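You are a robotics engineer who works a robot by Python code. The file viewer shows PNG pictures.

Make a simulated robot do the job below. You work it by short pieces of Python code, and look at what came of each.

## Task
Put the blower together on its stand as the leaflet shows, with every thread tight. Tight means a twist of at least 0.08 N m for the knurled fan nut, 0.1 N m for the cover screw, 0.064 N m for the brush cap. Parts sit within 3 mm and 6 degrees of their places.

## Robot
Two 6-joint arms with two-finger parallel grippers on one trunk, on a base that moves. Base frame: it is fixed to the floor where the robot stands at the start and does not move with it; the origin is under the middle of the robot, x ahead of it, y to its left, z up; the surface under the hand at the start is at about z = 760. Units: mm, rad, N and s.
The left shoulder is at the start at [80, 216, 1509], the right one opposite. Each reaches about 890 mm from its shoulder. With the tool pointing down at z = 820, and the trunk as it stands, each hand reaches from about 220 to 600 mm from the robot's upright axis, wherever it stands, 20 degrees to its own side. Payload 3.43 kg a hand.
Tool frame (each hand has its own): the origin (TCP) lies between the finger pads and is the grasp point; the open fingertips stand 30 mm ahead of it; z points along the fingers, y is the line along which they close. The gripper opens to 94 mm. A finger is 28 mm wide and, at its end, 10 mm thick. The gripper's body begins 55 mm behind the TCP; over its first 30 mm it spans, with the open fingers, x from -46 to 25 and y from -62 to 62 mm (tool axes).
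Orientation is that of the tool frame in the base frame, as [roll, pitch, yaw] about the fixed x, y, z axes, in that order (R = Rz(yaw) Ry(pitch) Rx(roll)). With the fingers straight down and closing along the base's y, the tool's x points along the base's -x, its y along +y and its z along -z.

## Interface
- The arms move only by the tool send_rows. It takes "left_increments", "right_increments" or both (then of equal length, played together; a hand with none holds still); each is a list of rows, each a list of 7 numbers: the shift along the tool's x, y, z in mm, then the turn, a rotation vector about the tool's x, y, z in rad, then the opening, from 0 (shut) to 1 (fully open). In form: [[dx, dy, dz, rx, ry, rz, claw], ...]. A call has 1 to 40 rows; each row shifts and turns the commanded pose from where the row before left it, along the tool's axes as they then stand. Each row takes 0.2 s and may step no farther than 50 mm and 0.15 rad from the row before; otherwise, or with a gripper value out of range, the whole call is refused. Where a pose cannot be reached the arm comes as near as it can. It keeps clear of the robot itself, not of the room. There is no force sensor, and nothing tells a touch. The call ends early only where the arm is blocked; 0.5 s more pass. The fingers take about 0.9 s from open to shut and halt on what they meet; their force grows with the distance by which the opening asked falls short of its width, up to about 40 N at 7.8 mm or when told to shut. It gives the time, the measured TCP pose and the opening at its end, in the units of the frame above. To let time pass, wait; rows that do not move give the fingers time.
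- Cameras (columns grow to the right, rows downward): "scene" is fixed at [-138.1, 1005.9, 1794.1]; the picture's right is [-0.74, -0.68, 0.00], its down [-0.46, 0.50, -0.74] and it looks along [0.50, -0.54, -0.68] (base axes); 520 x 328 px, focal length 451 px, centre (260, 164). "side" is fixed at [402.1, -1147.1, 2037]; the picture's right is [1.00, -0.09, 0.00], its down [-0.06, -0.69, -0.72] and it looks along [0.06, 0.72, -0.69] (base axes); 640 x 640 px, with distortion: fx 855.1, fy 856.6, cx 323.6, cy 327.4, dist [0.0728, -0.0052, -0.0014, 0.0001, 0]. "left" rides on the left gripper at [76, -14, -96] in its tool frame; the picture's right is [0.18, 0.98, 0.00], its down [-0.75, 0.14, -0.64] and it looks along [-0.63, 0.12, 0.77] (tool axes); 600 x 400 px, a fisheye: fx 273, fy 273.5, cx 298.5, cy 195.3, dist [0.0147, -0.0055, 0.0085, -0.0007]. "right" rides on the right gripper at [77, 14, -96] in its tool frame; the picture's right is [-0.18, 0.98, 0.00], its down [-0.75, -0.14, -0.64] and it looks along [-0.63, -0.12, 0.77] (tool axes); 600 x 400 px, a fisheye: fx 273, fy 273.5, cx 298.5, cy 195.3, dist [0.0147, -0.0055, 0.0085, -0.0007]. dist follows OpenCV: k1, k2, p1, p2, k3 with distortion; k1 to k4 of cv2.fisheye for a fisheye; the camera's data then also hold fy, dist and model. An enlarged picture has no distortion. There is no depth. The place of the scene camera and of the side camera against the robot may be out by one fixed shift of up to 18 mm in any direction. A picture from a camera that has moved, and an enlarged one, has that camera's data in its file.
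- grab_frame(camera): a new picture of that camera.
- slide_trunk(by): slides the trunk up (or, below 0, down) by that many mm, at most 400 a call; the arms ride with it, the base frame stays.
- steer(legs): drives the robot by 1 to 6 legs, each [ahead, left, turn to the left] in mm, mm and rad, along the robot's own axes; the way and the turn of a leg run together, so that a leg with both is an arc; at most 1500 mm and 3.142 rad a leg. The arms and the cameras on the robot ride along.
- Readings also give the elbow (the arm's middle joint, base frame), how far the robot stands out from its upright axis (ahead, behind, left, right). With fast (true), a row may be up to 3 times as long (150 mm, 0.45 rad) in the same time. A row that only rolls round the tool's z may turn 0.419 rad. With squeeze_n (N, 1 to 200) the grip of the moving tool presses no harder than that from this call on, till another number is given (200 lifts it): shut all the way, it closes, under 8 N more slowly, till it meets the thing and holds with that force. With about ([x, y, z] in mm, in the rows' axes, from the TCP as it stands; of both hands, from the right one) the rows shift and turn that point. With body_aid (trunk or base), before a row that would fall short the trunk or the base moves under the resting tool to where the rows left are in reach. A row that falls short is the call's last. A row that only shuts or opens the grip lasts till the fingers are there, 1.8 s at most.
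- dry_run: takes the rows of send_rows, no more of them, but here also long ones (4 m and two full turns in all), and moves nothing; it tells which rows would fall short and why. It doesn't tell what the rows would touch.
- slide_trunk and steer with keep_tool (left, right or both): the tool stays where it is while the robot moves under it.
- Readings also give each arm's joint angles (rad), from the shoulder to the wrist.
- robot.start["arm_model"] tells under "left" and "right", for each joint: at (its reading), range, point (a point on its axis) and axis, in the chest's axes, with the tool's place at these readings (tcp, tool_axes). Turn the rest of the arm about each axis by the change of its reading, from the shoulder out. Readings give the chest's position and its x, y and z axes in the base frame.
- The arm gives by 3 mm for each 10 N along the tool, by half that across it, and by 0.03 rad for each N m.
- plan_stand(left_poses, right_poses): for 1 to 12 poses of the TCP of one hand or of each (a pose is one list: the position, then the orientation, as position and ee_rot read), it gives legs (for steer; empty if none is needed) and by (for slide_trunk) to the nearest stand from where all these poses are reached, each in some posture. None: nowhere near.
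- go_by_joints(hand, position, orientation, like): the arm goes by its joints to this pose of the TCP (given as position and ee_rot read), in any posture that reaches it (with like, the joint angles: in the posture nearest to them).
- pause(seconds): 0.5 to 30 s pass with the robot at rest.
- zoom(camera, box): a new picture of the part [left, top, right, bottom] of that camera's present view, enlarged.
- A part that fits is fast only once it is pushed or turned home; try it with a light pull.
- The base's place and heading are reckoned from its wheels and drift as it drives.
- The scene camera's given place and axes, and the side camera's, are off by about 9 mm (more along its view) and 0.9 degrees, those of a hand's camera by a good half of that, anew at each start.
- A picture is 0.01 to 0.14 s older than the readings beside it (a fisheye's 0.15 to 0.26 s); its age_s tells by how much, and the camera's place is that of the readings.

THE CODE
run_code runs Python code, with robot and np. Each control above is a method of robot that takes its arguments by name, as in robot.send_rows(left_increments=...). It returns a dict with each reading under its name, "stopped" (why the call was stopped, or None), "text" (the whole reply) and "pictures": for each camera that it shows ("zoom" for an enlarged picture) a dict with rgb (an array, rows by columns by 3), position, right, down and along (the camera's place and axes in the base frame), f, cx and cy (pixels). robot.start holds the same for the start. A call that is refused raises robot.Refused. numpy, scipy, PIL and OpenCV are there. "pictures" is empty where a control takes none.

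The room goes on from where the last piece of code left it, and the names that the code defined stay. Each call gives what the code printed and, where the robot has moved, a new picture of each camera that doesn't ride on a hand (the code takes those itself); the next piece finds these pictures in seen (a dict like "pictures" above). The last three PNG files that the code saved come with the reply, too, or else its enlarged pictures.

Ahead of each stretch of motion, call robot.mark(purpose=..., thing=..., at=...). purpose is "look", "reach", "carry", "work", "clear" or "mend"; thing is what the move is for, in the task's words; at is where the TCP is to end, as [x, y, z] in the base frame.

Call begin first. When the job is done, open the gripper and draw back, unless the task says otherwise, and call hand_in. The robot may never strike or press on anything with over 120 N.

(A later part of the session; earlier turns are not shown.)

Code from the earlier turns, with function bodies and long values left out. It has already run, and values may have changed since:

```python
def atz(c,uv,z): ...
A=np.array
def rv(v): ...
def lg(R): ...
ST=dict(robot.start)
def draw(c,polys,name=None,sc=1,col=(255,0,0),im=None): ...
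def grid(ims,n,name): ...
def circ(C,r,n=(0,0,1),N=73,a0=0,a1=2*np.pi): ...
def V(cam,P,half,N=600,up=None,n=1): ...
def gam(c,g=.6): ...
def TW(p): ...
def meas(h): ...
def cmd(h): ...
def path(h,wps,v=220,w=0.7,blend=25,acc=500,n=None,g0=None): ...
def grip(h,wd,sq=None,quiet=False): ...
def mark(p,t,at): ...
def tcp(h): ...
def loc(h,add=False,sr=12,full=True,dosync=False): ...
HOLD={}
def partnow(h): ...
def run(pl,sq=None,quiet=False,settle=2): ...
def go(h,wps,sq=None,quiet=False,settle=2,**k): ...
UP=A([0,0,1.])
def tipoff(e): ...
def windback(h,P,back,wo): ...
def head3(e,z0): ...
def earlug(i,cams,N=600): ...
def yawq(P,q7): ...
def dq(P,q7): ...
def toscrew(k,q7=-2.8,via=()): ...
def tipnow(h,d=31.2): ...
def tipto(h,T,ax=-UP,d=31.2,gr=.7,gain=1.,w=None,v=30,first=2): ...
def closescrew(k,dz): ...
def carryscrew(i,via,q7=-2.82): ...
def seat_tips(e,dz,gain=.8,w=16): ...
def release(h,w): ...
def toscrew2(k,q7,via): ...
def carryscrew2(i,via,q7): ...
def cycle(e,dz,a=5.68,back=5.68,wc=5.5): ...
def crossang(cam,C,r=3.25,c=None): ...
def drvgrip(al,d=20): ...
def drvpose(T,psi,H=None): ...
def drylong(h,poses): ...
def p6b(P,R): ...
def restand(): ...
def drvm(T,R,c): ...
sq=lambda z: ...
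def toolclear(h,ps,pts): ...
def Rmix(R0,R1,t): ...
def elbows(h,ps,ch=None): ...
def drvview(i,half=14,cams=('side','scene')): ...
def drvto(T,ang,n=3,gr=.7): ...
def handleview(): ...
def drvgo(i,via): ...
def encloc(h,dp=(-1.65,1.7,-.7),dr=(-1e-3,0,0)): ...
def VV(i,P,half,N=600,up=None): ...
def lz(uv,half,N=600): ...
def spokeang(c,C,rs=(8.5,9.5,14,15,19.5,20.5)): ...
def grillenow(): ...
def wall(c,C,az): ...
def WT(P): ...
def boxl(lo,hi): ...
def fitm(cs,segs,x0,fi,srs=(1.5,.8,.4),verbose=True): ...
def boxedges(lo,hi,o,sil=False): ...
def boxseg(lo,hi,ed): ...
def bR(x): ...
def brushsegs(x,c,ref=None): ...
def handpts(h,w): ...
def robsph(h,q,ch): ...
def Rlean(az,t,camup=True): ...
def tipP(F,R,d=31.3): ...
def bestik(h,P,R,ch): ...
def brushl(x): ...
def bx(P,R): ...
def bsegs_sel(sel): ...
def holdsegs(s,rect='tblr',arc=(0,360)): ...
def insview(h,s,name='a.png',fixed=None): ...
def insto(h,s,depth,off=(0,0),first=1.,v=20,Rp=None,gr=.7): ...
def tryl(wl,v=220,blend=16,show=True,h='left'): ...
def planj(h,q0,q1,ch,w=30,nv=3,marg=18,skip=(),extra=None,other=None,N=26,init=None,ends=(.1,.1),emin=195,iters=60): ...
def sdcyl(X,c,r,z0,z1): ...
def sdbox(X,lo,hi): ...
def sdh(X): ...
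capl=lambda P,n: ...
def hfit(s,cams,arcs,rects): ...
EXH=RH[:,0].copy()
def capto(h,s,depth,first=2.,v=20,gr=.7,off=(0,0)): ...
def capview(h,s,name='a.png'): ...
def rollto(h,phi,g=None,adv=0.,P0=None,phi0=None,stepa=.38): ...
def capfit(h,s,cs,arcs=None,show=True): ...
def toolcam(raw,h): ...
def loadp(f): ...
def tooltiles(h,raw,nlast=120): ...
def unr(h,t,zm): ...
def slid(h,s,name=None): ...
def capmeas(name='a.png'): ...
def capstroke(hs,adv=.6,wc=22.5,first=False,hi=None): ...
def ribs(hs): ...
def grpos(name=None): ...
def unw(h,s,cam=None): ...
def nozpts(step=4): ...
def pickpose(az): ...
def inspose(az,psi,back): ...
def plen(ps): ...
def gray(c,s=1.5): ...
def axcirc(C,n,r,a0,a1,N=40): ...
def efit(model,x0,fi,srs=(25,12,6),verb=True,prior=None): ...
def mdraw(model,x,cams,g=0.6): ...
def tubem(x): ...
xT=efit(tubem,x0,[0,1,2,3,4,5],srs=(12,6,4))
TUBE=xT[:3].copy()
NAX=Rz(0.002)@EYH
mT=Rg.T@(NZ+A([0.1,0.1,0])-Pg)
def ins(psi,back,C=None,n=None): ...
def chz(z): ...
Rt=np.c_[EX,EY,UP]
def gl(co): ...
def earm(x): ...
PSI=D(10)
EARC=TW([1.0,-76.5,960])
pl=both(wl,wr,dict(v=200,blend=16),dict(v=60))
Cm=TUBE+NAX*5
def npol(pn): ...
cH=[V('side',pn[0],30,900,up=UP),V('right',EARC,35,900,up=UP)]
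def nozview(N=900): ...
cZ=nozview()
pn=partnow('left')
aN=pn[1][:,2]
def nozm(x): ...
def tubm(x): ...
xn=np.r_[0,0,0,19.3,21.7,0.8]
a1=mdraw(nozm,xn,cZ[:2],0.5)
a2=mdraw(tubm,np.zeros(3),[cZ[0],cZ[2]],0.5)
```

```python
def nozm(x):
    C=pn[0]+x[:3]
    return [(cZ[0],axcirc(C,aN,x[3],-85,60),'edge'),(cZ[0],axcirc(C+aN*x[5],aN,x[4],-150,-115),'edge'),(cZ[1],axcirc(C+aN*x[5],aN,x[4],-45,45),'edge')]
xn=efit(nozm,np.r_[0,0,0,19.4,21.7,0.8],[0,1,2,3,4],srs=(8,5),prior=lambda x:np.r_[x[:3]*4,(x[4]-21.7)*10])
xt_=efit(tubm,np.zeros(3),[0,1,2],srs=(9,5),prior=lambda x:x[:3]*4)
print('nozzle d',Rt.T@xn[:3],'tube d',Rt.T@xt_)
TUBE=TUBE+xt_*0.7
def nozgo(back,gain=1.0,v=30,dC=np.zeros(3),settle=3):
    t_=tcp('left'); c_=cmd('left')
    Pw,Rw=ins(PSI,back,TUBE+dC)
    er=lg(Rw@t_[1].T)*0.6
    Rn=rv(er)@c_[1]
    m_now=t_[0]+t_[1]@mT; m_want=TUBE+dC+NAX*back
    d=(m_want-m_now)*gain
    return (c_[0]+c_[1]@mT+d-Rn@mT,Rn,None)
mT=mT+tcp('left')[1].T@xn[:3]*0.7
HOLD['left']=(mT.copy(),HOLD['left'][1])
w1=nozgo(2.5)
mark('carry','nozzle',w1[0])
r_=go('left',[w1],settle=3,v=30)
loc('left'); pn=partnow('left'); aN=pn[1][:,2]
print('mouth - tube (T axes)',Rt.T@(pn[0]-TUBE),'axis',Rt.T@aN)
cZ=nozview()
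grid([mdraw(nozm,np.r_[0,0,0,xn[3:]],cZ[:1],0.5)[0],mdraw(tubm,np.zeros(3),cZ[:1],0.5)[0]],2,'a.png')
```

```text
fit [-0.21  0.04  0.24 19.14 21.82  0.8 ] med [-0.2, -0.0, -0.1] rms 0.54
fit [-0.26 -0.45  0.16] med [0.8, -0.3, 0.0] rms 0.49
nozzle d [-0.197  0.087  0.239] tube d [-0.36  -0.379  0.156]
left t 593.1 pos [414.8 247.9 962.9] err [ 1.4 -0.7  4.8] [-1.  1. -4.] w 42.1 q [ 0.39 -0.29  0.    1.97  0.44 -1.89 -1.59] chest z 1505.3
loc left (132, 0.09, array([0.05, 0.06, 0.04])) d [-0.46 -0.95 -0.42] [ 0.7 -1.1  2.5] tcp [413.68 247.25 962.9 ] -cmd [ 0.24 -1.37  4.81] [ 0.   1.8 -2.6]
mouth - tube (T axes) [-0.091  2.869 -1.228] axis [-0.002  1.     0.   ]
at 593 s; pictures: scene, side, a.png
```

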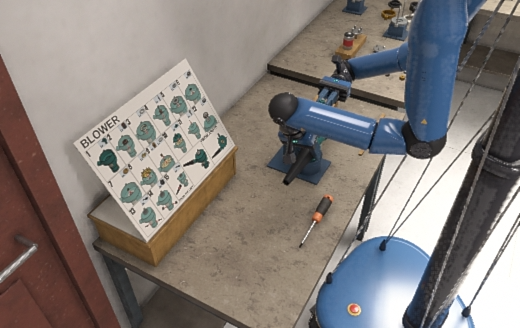

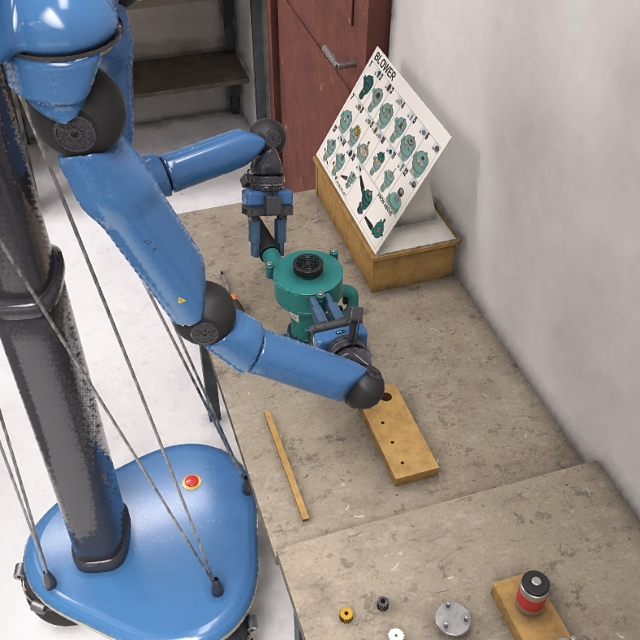

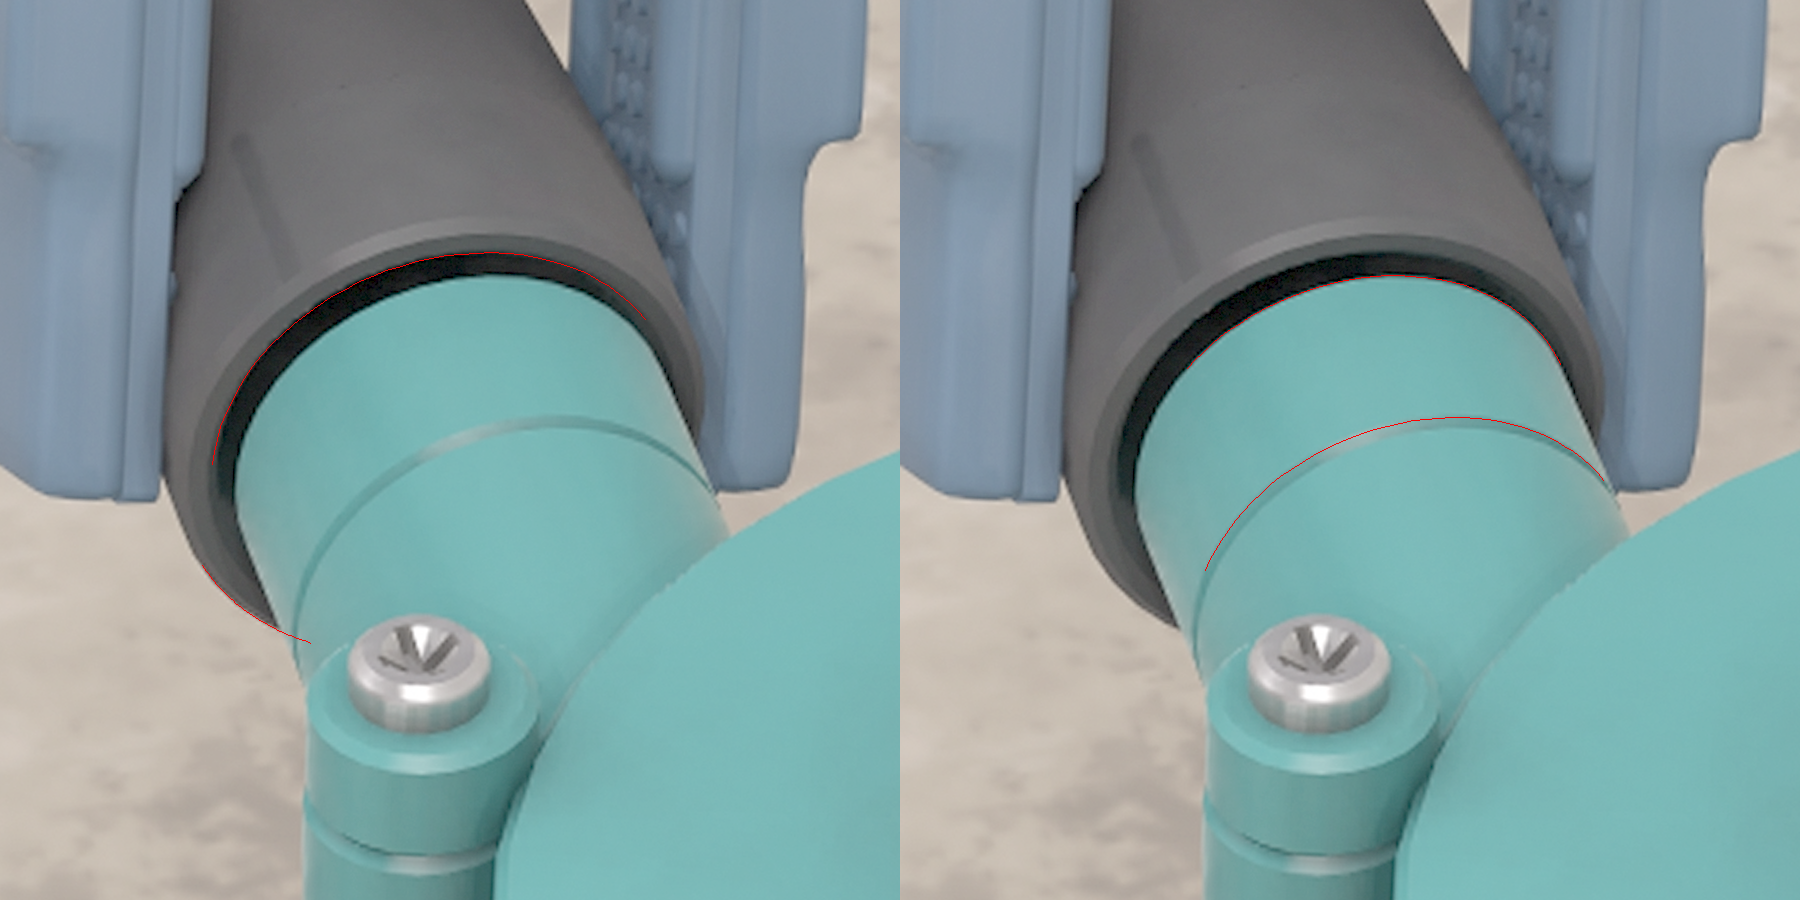

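```python
def nozrep(pic=True):
    global pn,aN,cZ
    loc('left'); loc('right'); pn=partnow('left'); aN=pn[1][:,2]
    tl,cl_=tcp('left'),cmd('left'); tr,cr_=tcp('right'),cmd('right')
    print('mouth - tube (T)',Rt.T@(pn[0]-TUBE),'axis',Rt.T@aN,'| left lag',Rt.T@(tl[0]-cl_[0]),'| right T',WT(tr[0]),'lag',Rt.T@(tr[0]-cr_[0]))
    print('enc lag L',Rt.T@(meas('left')[0]-cl_[0]),'R',Rt.T@(meas('right')[0]-cr_[0]),'w',ST['left_grip_width'],ST['right_grip_width'])
    if pic:
        cZ=nozview()
        ring=lambda c:[axcirc(pn[0],aN,19.2,-90,90),axcirc(TUBE-NAX*xT[4],NAX,18,-90,90)]
        grid([draw(gam(c,0.5),ring(c)) for c in cZ[:2]],2,'a.png')
w1=nozgo(1.6,gain=0.85); w2=(w1[0]-NAX*4.8,w1[1],None)
mark('work','nozzle',w2[0]-NAX*17)
pl={'left':path('left',[w1],v=10,n=2)+[(w1[0]+(w2[0]-w1[0])*s,w1[1],0.0) for s in (0.3,0.65,1.0)]}
print([(np.round(Rt.T@(p[0]-cmd('left')[0]),1),p[2]) for p in pl['left']])
r_=run(pl,settle=3)
nozrep()
```

```text
[(array([ 0. , -0.5,  0.5]), 0.0), (array([ 0. , -1.1,  1. ]), 0), (array([ 0. , -2.5,  1. ]), 0.0), (array([ 0. , -4.2,  1. ]), 0.0), (array([ 0.1, -5.9,  1. ]), 0.0)]
left t 594.8 pos [416.5 241.3 962.3] err [ 1.7 -1.6  3.2] [-1.  2. -3.] w 42.1 q [ 0.36 -0.29  0.    1.97  0.45 -1.88 -1.57] chest z 1505.3
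loc left (156, 0.11, array([0.05, 0.05, 0.04])) d [ 0.41 -0.53 -0.8 ] [-0.7 -1.4  1.1] tcp [414.9  241.65 963.4 ] -cmd [ 0.03 -1.28  4.27] [-0.9  2.  -2.7]
loc right (77, 0.14, array([0.14, 0.15, 0.16])) d [-0.18 -1.73 -1.91] [ 0.9 -2.9  0.7] tcp [514.08  28.35 960.14] -cmd [0.14 1.58 0.85] [2.1 0.3 1.8]
mouth - tube (T) [-0.195 -2.879 -0.7  ] axis [-0.003  1.    -0.001] | left lag [-0.276 -1.246  4.272] | right T [   1.122 -101.208  960.144] lag [0.509 1.505 0.845]
enc lag L [ 1.223 -1.971  3.175] R [1.41  2.862 2.901] w 42.1 17.7
at 595 s; pictures: scene, side, a.png
```

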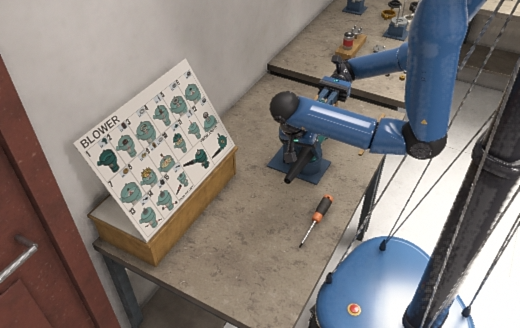

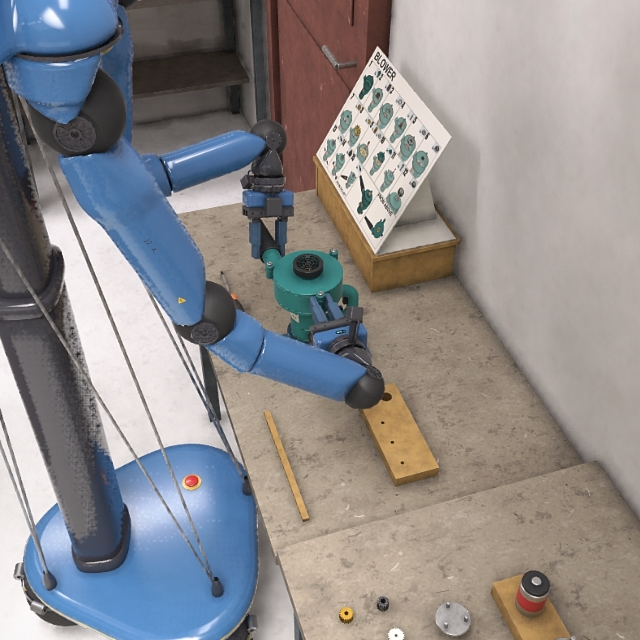

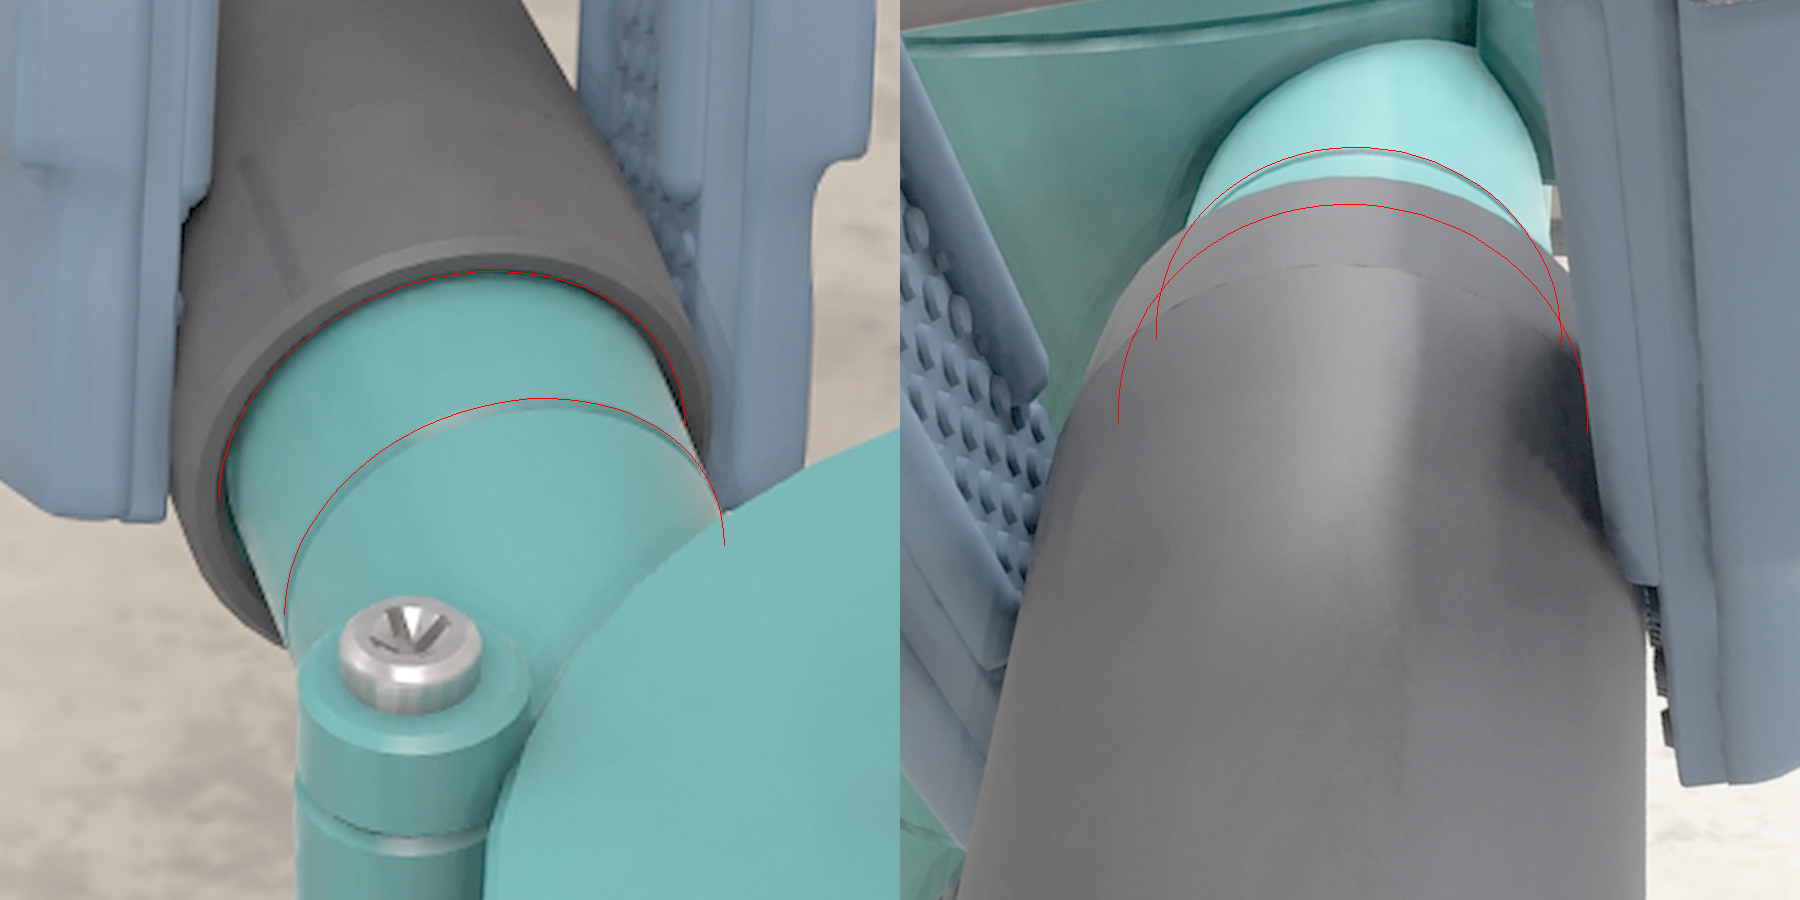

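```python
c_=cmd('left'); d=-NAX*14+UP*0.5+EXH*0.15
pl={'left':[(c_[0]+d*s,c_[1],0.0) for s in (0.1,0.28,0.5,0.72,0.9,1.0)]}
r_=run(pl,settle=3)
nozrep()
```

```text
left t 596.7 pos [418.4 230.5 963.2] err [0.  1.1 3.6] [ 4.  5. -3.] w 42.1 q [ 0.31 -0.29  0.    1.98  0.45 -1.87 -1.52] chest z 1505.5
loc left (145, 0.08, array([0.05, 0.05, 0.04])) d [-1.91 -1.16  0.03] [0.8 0.5 0.6] tcp [417.28 230.79 964.06] -cmd [-1.08  1.42  4.44] [ 3.8  4.6 -3.4]
loc right (79, 0.13, array([0.15, 0.16, 0.17])) d [ 0.04 -2.04 -2.45] [ 2.8 -1.1 -1.2] tcp [514.49  28.   960.11] -cmd [0.56 1.24 0.81] [2.3 0.9 5.3]
mouth - tube (T) [ -0.48  -13.923  -0.181] axis [-0.002  1.     0.004] | left lag [-0.716  1.634  4.439] | right T [   1.445 -101.642  960.107] lag [0.832 1.071 0.808]
enc lag L [0.295 1.087 3.575] R [1.703 2.379 2.801] w 42.1 17.6
at 597 s; pictures: scene, side, a.png
```

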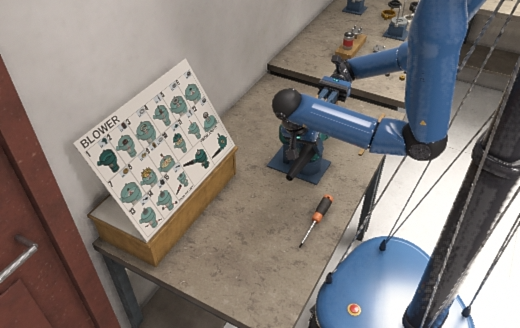

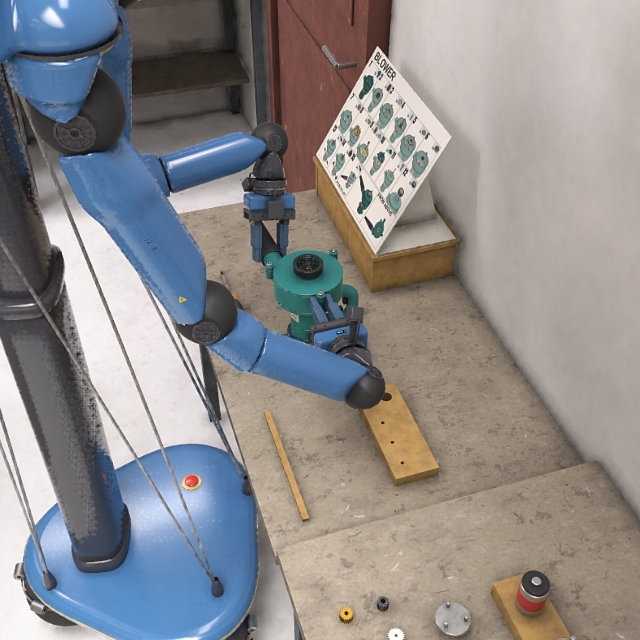

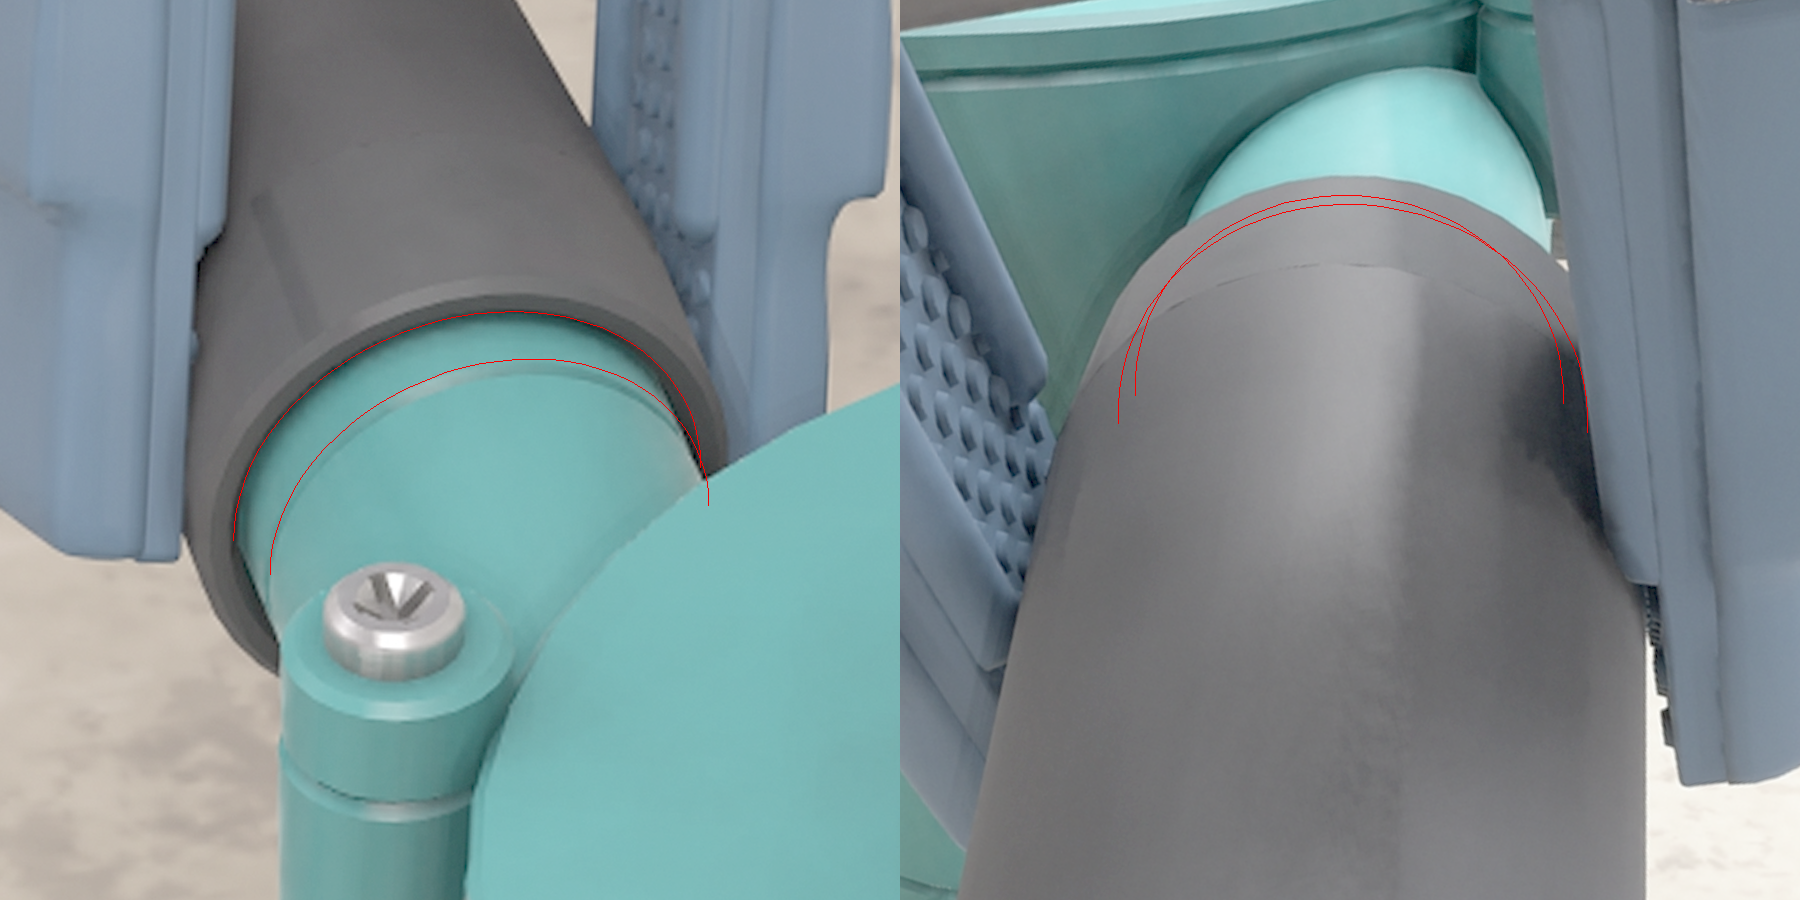

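```python
from scipy.signal import fftconvolve
import cv2
SH=TW([-66.5,37,985.6])
def headpos():
    c=V('side',SH,14,420,up=UP); return c
HREF=headpos()
def headshift():
    c=headpos(); a=cv2.cvtColor(c['rgb'],cv2.COLOR_RGB2GRAY).astype(np.float32); b=cv2.cvtColor(HREF['rgb'],cv2.COLOR_RGB2GRAY).astype(np.float32)[120:300,120:300]
    m=cv2.matchTemplate(a,b,cv2.TM_CCOEFF_NORMED); y,x=np.unravel_index(m.argmax(),m.shape)
    p=atz(c,A([210.+x-120,210.+y-120]),985.6)-atz(HREF,A([210.,210.]),985.6)
    print('housing shift since 13 mm (T)',np.round(Rt.T@np.ravel(p),2),'match',round(float(m.max()),2))
def push(dl,dr,n=5):
    cl_=cmd('left'); cr_=cmd('right'); ss=np.sin(np.linspace(0,np.pi/2,n+1)[1:])**1.5
    pl={'left':[(cl_[0]-NAX*dl*s,cl_[1],0.0) for s in ss],'right':[(cr_[0]+NAX*dr*s,cr_[1],0.0) for s in ss]}
    return run(pl,settle=3)
r_=push(6.5,2.0)
nozrep(); headshift()
```

```text
left t 598.4 pos [419.  223.9 964.2] err [-0.9  0.8  4.6] [ 6.  6. -3.] w 42.1 q [ 0.29 -0.29  0.    1.98  0.45 -1.86 -1.49] chest z 1505.8
right t 598.4 pos [515.   29.5 962.1] err [1.6 0.8 2.8] [-3.  3.  3.] w 17.6 q [-0.04  0.24  0.    0.78  1.46 -1.74  1.01] chest z 1505.8
loc left (144, 0.09, array([0.05, 0.05, 0.04])) d [-1.95 -0.21  0.37] [1.3 0.8 0.5] tcp [418.75 224.76 964.04] -cmd [-1.16  1.7   4.41] [ 6.4  6.3 -3.4]
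loc right (79, 0.14, array([0.17, 0.15, 0.16])) d [-0.16 -1.85 -2.36] [ 2.  -1.8 -1.8] tcp [514.26  28.18 960.22] -cmd [ 0.8  -0.53  0.92] [0.5 0.4 2.9]
mouth - tube (T) [ -0.48  -20.09   -0.288] axis [-0.002  1.     0.007] | left lag [-0.724  1.926  4.415] | right T [   1.262 -101.413  960.219] lag [ 0.655 -0.7    0.92 ]
enc lag L [-0.719  1.034  4.575] R [1.71  0.379 2.801] w 42.1 17.6
housing shift since 13 mm (T) [0. 0. 0.] match 1.0
at 598 s; pictures: scene, side, a.png
```

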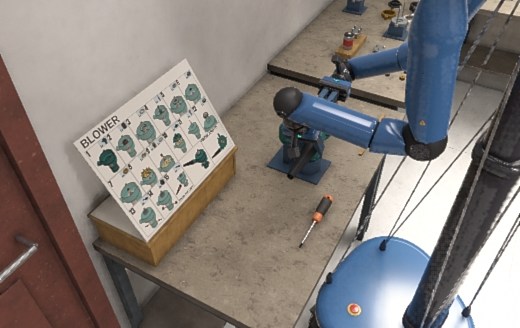

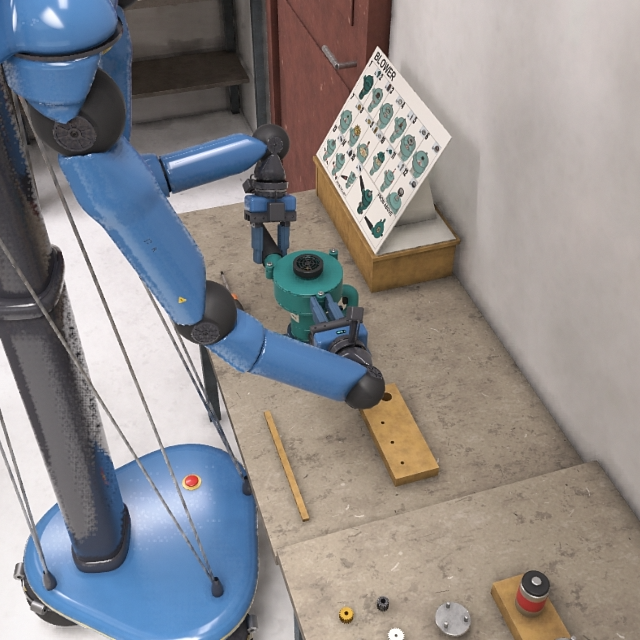

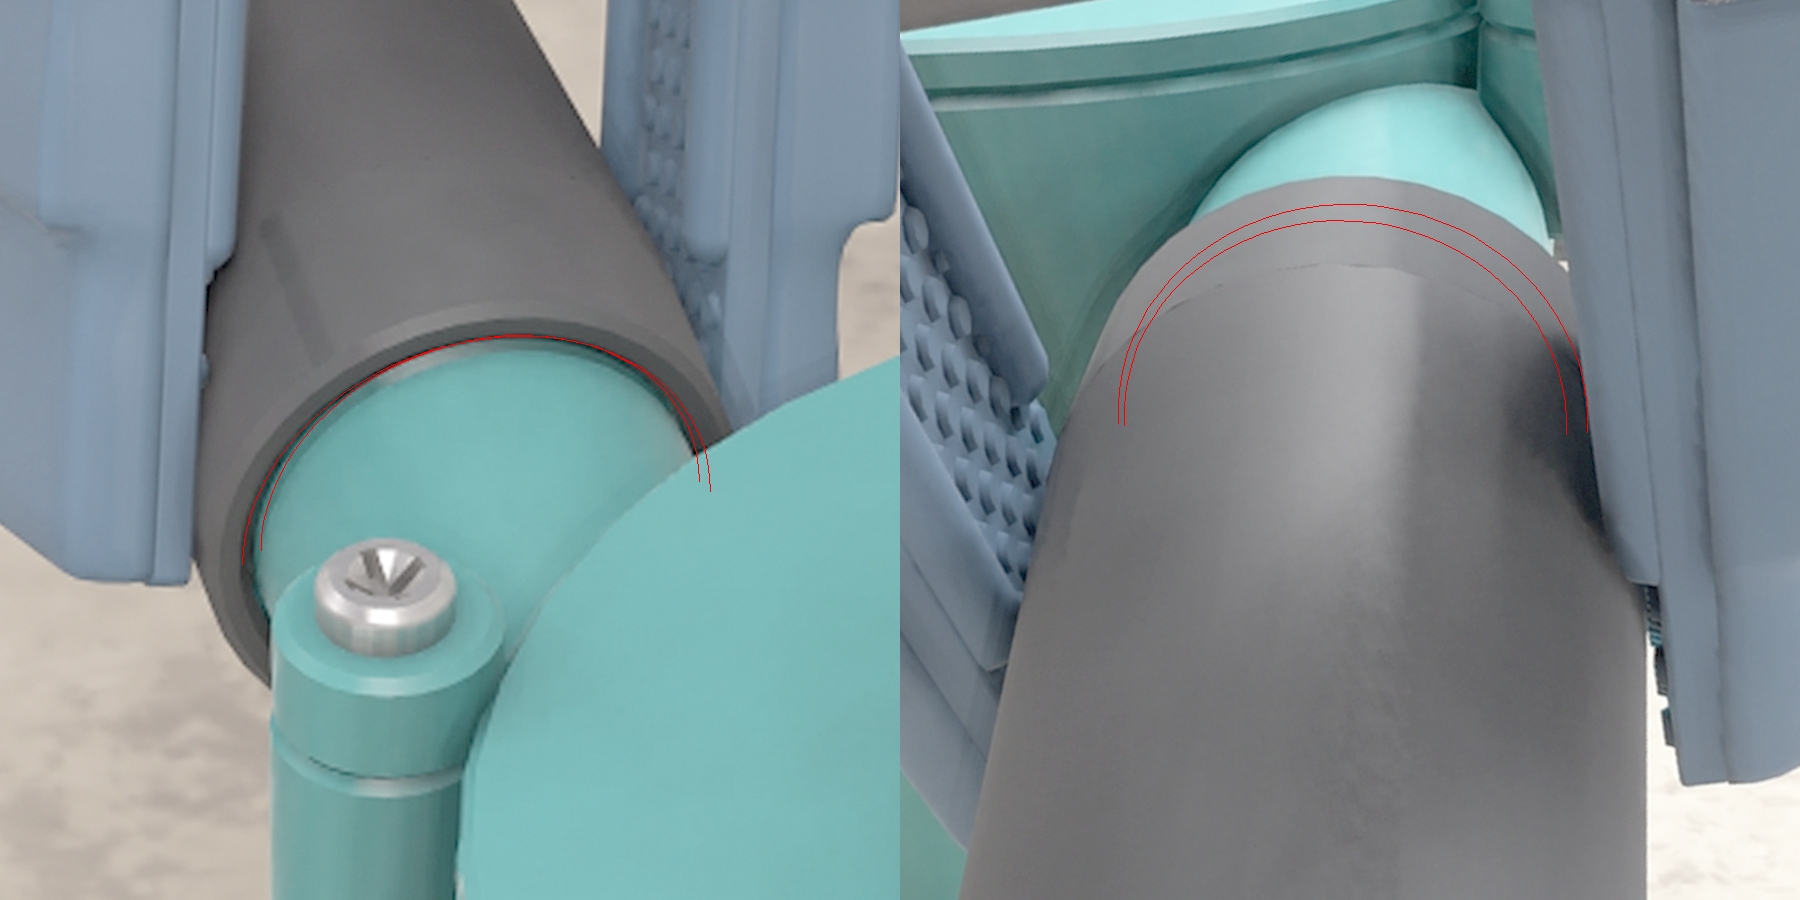

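```python
r_=push(4.5,3.5,n=4)
nozrep(); headshift()
```

```text
left t 599.9 pos [420.2 222.6 965.7] err [-0.8  3.9  6.1] [9. 7. 3.] w 42.1 q [ 0.28 -0.29  0.    1.98  0.45 -1.85 -1.48] chest z 1505.7
right t 599.9 pos [515.1  29.4 962.1] err [ 2.5 -2.7  2.8] [-0.  2.  1.] w 17.6 q [-0.04  0.24  0.    0.78  1.46 -1.74  1.01] chest z 1505.7
loc left (138, 0.11, array([0.05, 0.05, 0.04])) d [-2.76 -1.3   0.  ] [ 0.8 -1.5  0.8] tcp [418.98 223.37 964.18] -cmd [-2.    4.68  4.55] [9.3 8.6 0.7]
loc right (78, 0.13, array([0.15, 0.15, 0.17])) d [ 0.86 -1.43 -2.67] [-0.2 -2.7 -0.7] tcp [514.57  27.98 960.2 ] -cmd [ 1.95 -4.13  0.9 ] [1.6 1.8 1. ]
mouth - tube (T) [ -0.487 -21.452  -0.242] axis [-0.006  1.     0.011] | left lag [-0.843  5.024  4.553] | right T [   1.518 -101.685  960.196] lag [ 0.924 -4.472  0.897]
enc lag L [0.121 3.986 6.075] R [ 1.796 -3.242  2.801] w 42.1 17.6
housing shift since 13 mm (T) [ 0.1  -0.13  0.  ] match 0.99
at 600 s; pictures: scene, side, a.png
```

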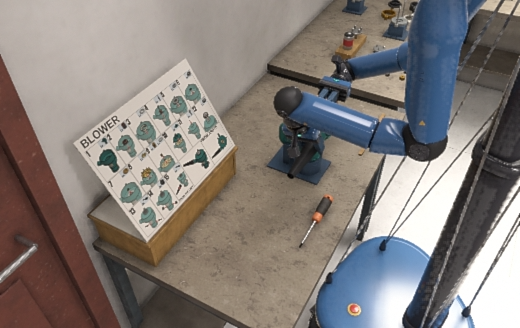

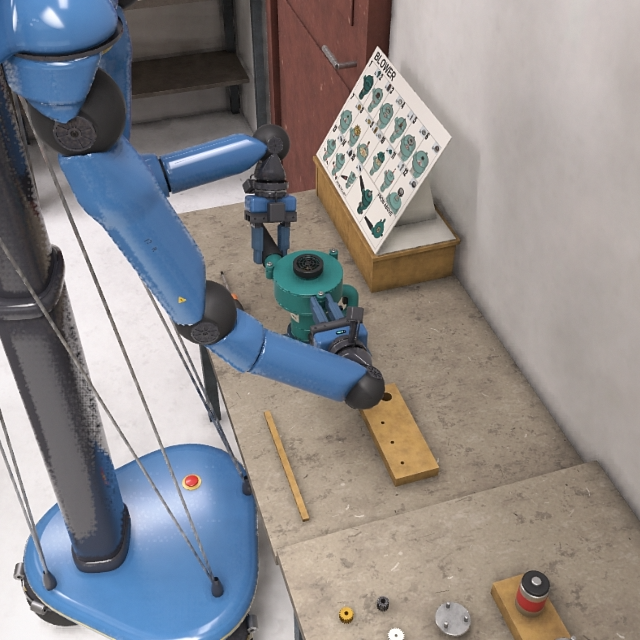

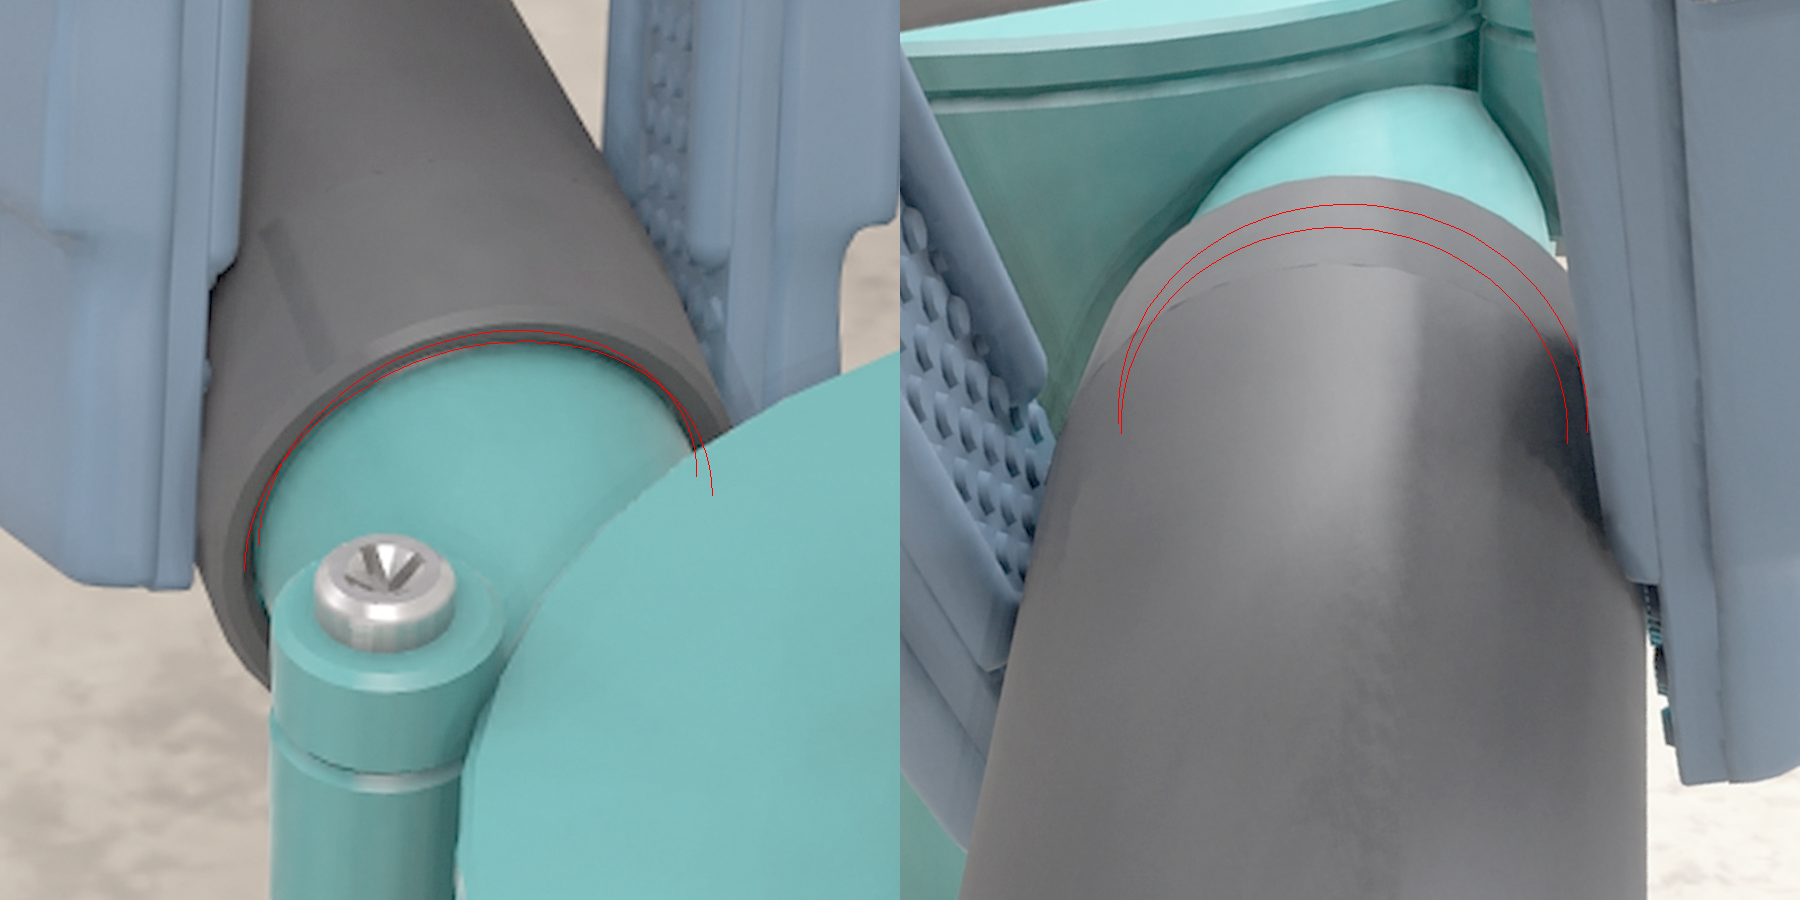

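```python
def rel():
    # nozzle rim against the screw head beside it, both in one side view
    return V('side',TUBE-NAX*30,36,900,up=UP)
RA=rel()
r_=push(-9.5,-7.6,n=5)
nozrep(False); headshift()
RB=rel()
def tm(a,b,box):
    A_=cv2.cvtColor(a['rgb'],cv2.COLOR_RGB2GRAY).astype(np.float32); B_=cv2.cvtColor(b['rgb'],cv2.COLOR_RGB2GRAY).astype(np.float32)
    x0_,y0_,x1_,y1_=box; m=cv2.matchTemplate(B_,A_[y0_:y1_,x0_:x1_],cv2.TM_CCOEFF_NORMED); y,x=np.unravel_index(m.argmax(),m.shape)
    return (x-x0_)/12.5,(y-y0_)/12.5,round(float(m.max()),2)
print('rim',tm(RA,RB,(250,170,620,300)),'screw',tm(RA,RB,(230,370,420,560)))
grid([gam(RA,0.5),gam(RB,0.5)],2,'a.png')
```

```text
left t 601.6 pos [420.3 223.4 963.9] err [ 1.5 -4.5  4.3] [-6. -0.  0.] w 42.1 q [ 0.3  -0.3   0.    1.97  0.46 -1.85 -1.5 ] chest z 1505.5
right t 601.6 pos [514.7  29.7 962.2] err [0.3 5.  2.9] [-3.  2. -3.] w 17.6 q [-0.04  0.23  0.    0.79  1.47 -1.73  1.02] chest z 1505.5
loc left (147, 0.1, array([0.04, 0.05, 0.04])) d [-2.1  -1.54 -0.06] [-1.1  1.2  1.5] tcp [418.98 224.08 963.65] -cmd [ 0.27 -3.83  4.02] [-3.7  2.5 -0.1]
loc right (78, 0.14, array([0.16, 0.15, 0.16])) d [ 0.03 -1.07 -1.93] [ 2.   0.1 -0.5] tcp [514.18  28.21 960.21] -cmd [-0.26  3.49  0.92] [-0.2  0.2 -1.2]
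mouth - tube (T) [ -0.298 -20.964  -0.371] axis [-0.005  1.    -0.003] | left lag [-0.641 -3.79   4.024] | right T [   1.189 -101.364  960.214] lag [0.569 3.449 0.916]
enc lag L [ 0.441 -4.761  4.275] R [1.453 4.744 2.901] w 42.1 17.6
housing shift since 13 mm (T) [0.05 0.21 0.  ] match 0.99
rim (np.float64(-0.08), np.float64(-0.32), 0.99) screw (np.float64(-0.16), np.float64(-0.24), 0.99)
at 602 s; pictures: scene, side, a.png
```

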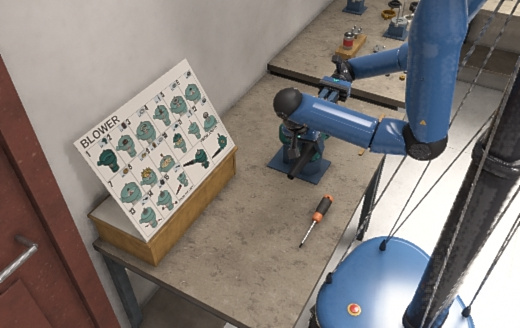

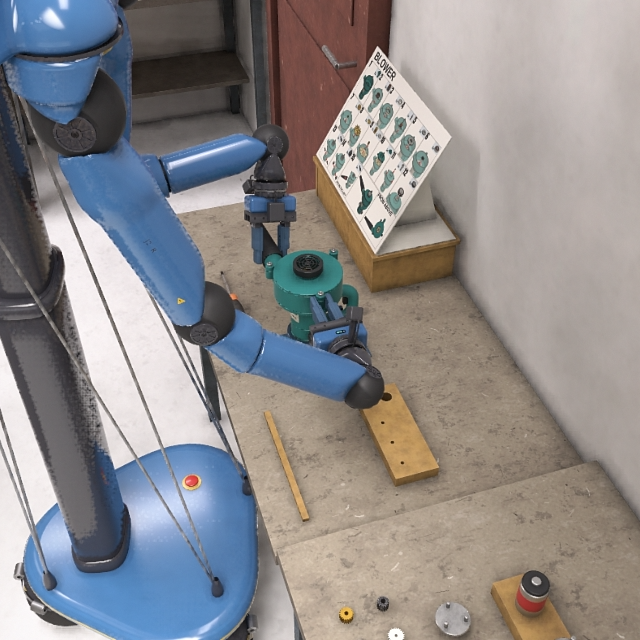

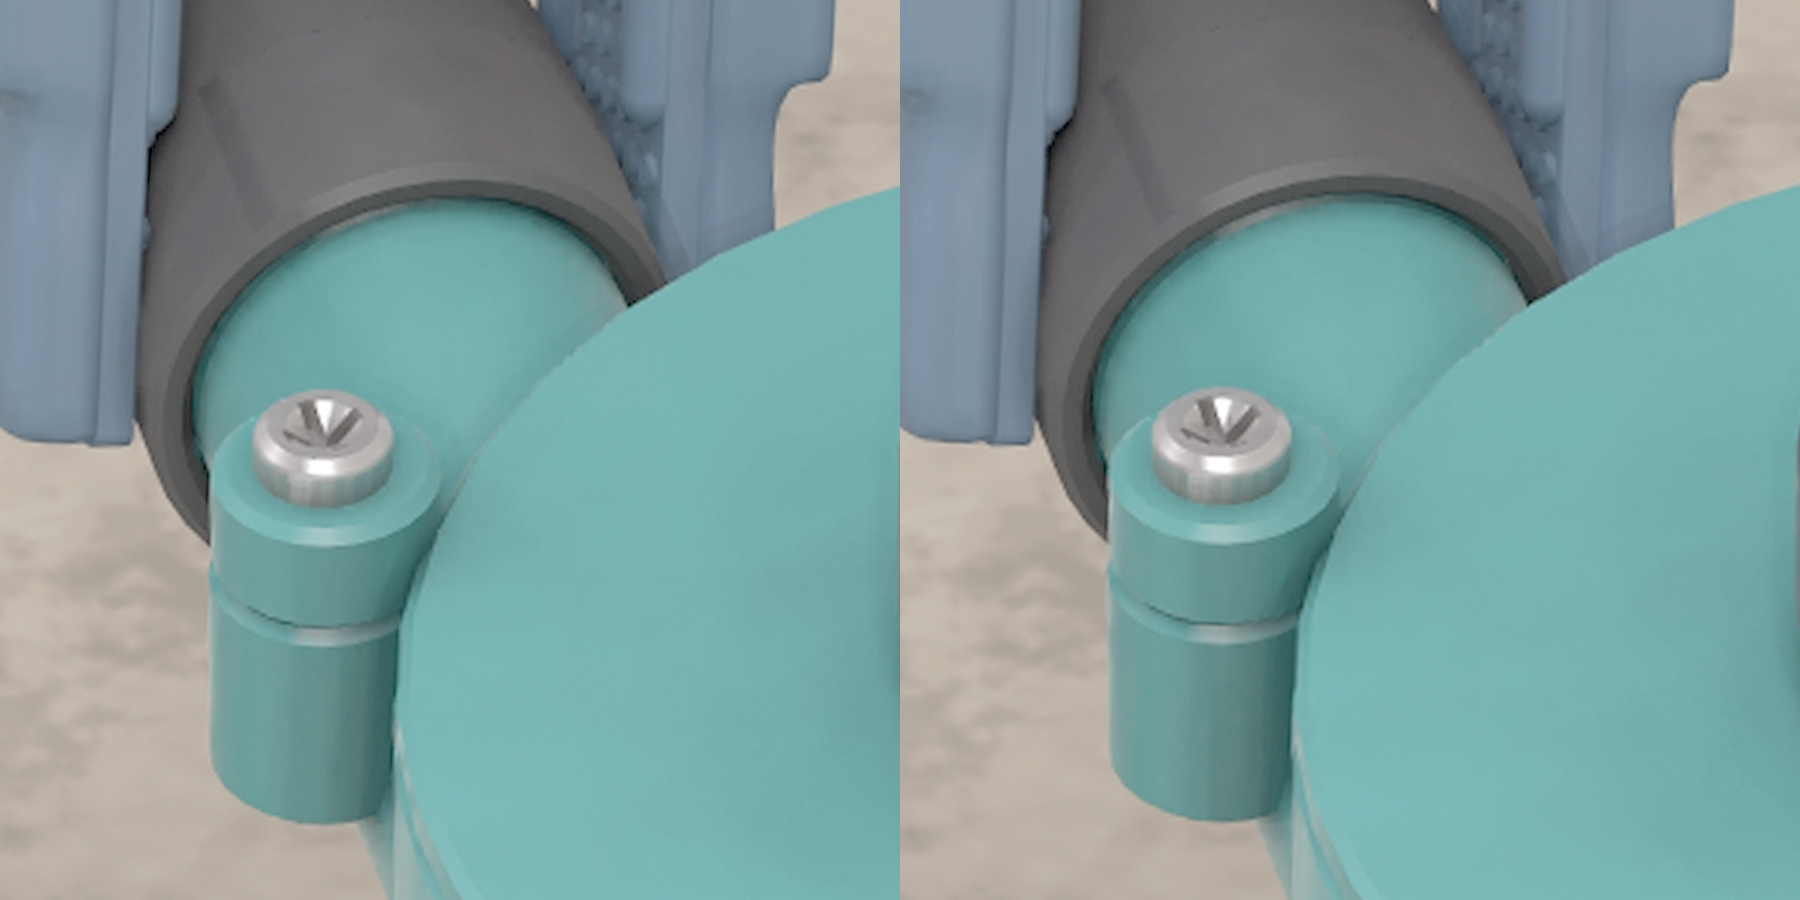

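```python
cl_=cmd('left'); cr_=cmd('right')
PLn=cl_[0]-NAX*2.6; PRn=cr_[0]+NAX*2.0
mark('clear','nozzle',PLn-cl_[1][:,2]*110)
pl={'left':[((cl_[0]+PLn)/2,cl_[1],0.0),(PLn,cl_[1],0.0),(PLn,cl_[1],0.0),(PLn,cl_[1],66.0)],
    'right':[((cr_[0]+PRn)/2,cr_[1],0.0),(PRn,cr_[1],0.0),(PRn,cr_[1],0.0),(PRn,cr_[1],0.0)]}
r_=run(pl,settle=3)
RC=rel(); print('rim',tm(RA,RC,(250,170,620,300)),'screw',tm(RA,RC,(230,370,420,560)))
loc('left')
tipN=TUBE+NAX*(160-21.2)
cS=V('scene',TUBE+NAX*60,110,900,up=UP)
grid([gam(RC,0.5),draw(gam(cS,0.6),[circ(tipN,9.7,NAX)])],2,'a.png')
```

```text
left t 603.5 pos [420.4 223.2 963.8] err [ 1.  -2.2  4.2] [-3.  2.  1.] w 66.2 q [ 0.29 -0.3   0.    1.97  0.46 -1.85 -1.5 ] chest z 1505.5
right t 603.5 pos [514.8  29.7 962.2] err [0.9 3.  2.9] [-4.  3. -2.] w 17.6 q [-0.04  0.23  0.    0.79  1.46 -1.74  1.01] chest z 1505.5
rim (np.float64(-0.16), np.float64(-0.32), 0.99) screw (np.float64(-0.08), np.float64(-0.16), 0.99)
loc left (146, 0.09, array([0.05, 0.05, 0.04])) d [-2.12 -1.53 -0.05] [-1.2  1.2  1.5] tcp [419.05 223.93 963.57] -cmd [-0.28 -1.45  3.94] [-2.9  2.6 -0.1]
at 604 s; pictures: scene, side, a.png
```

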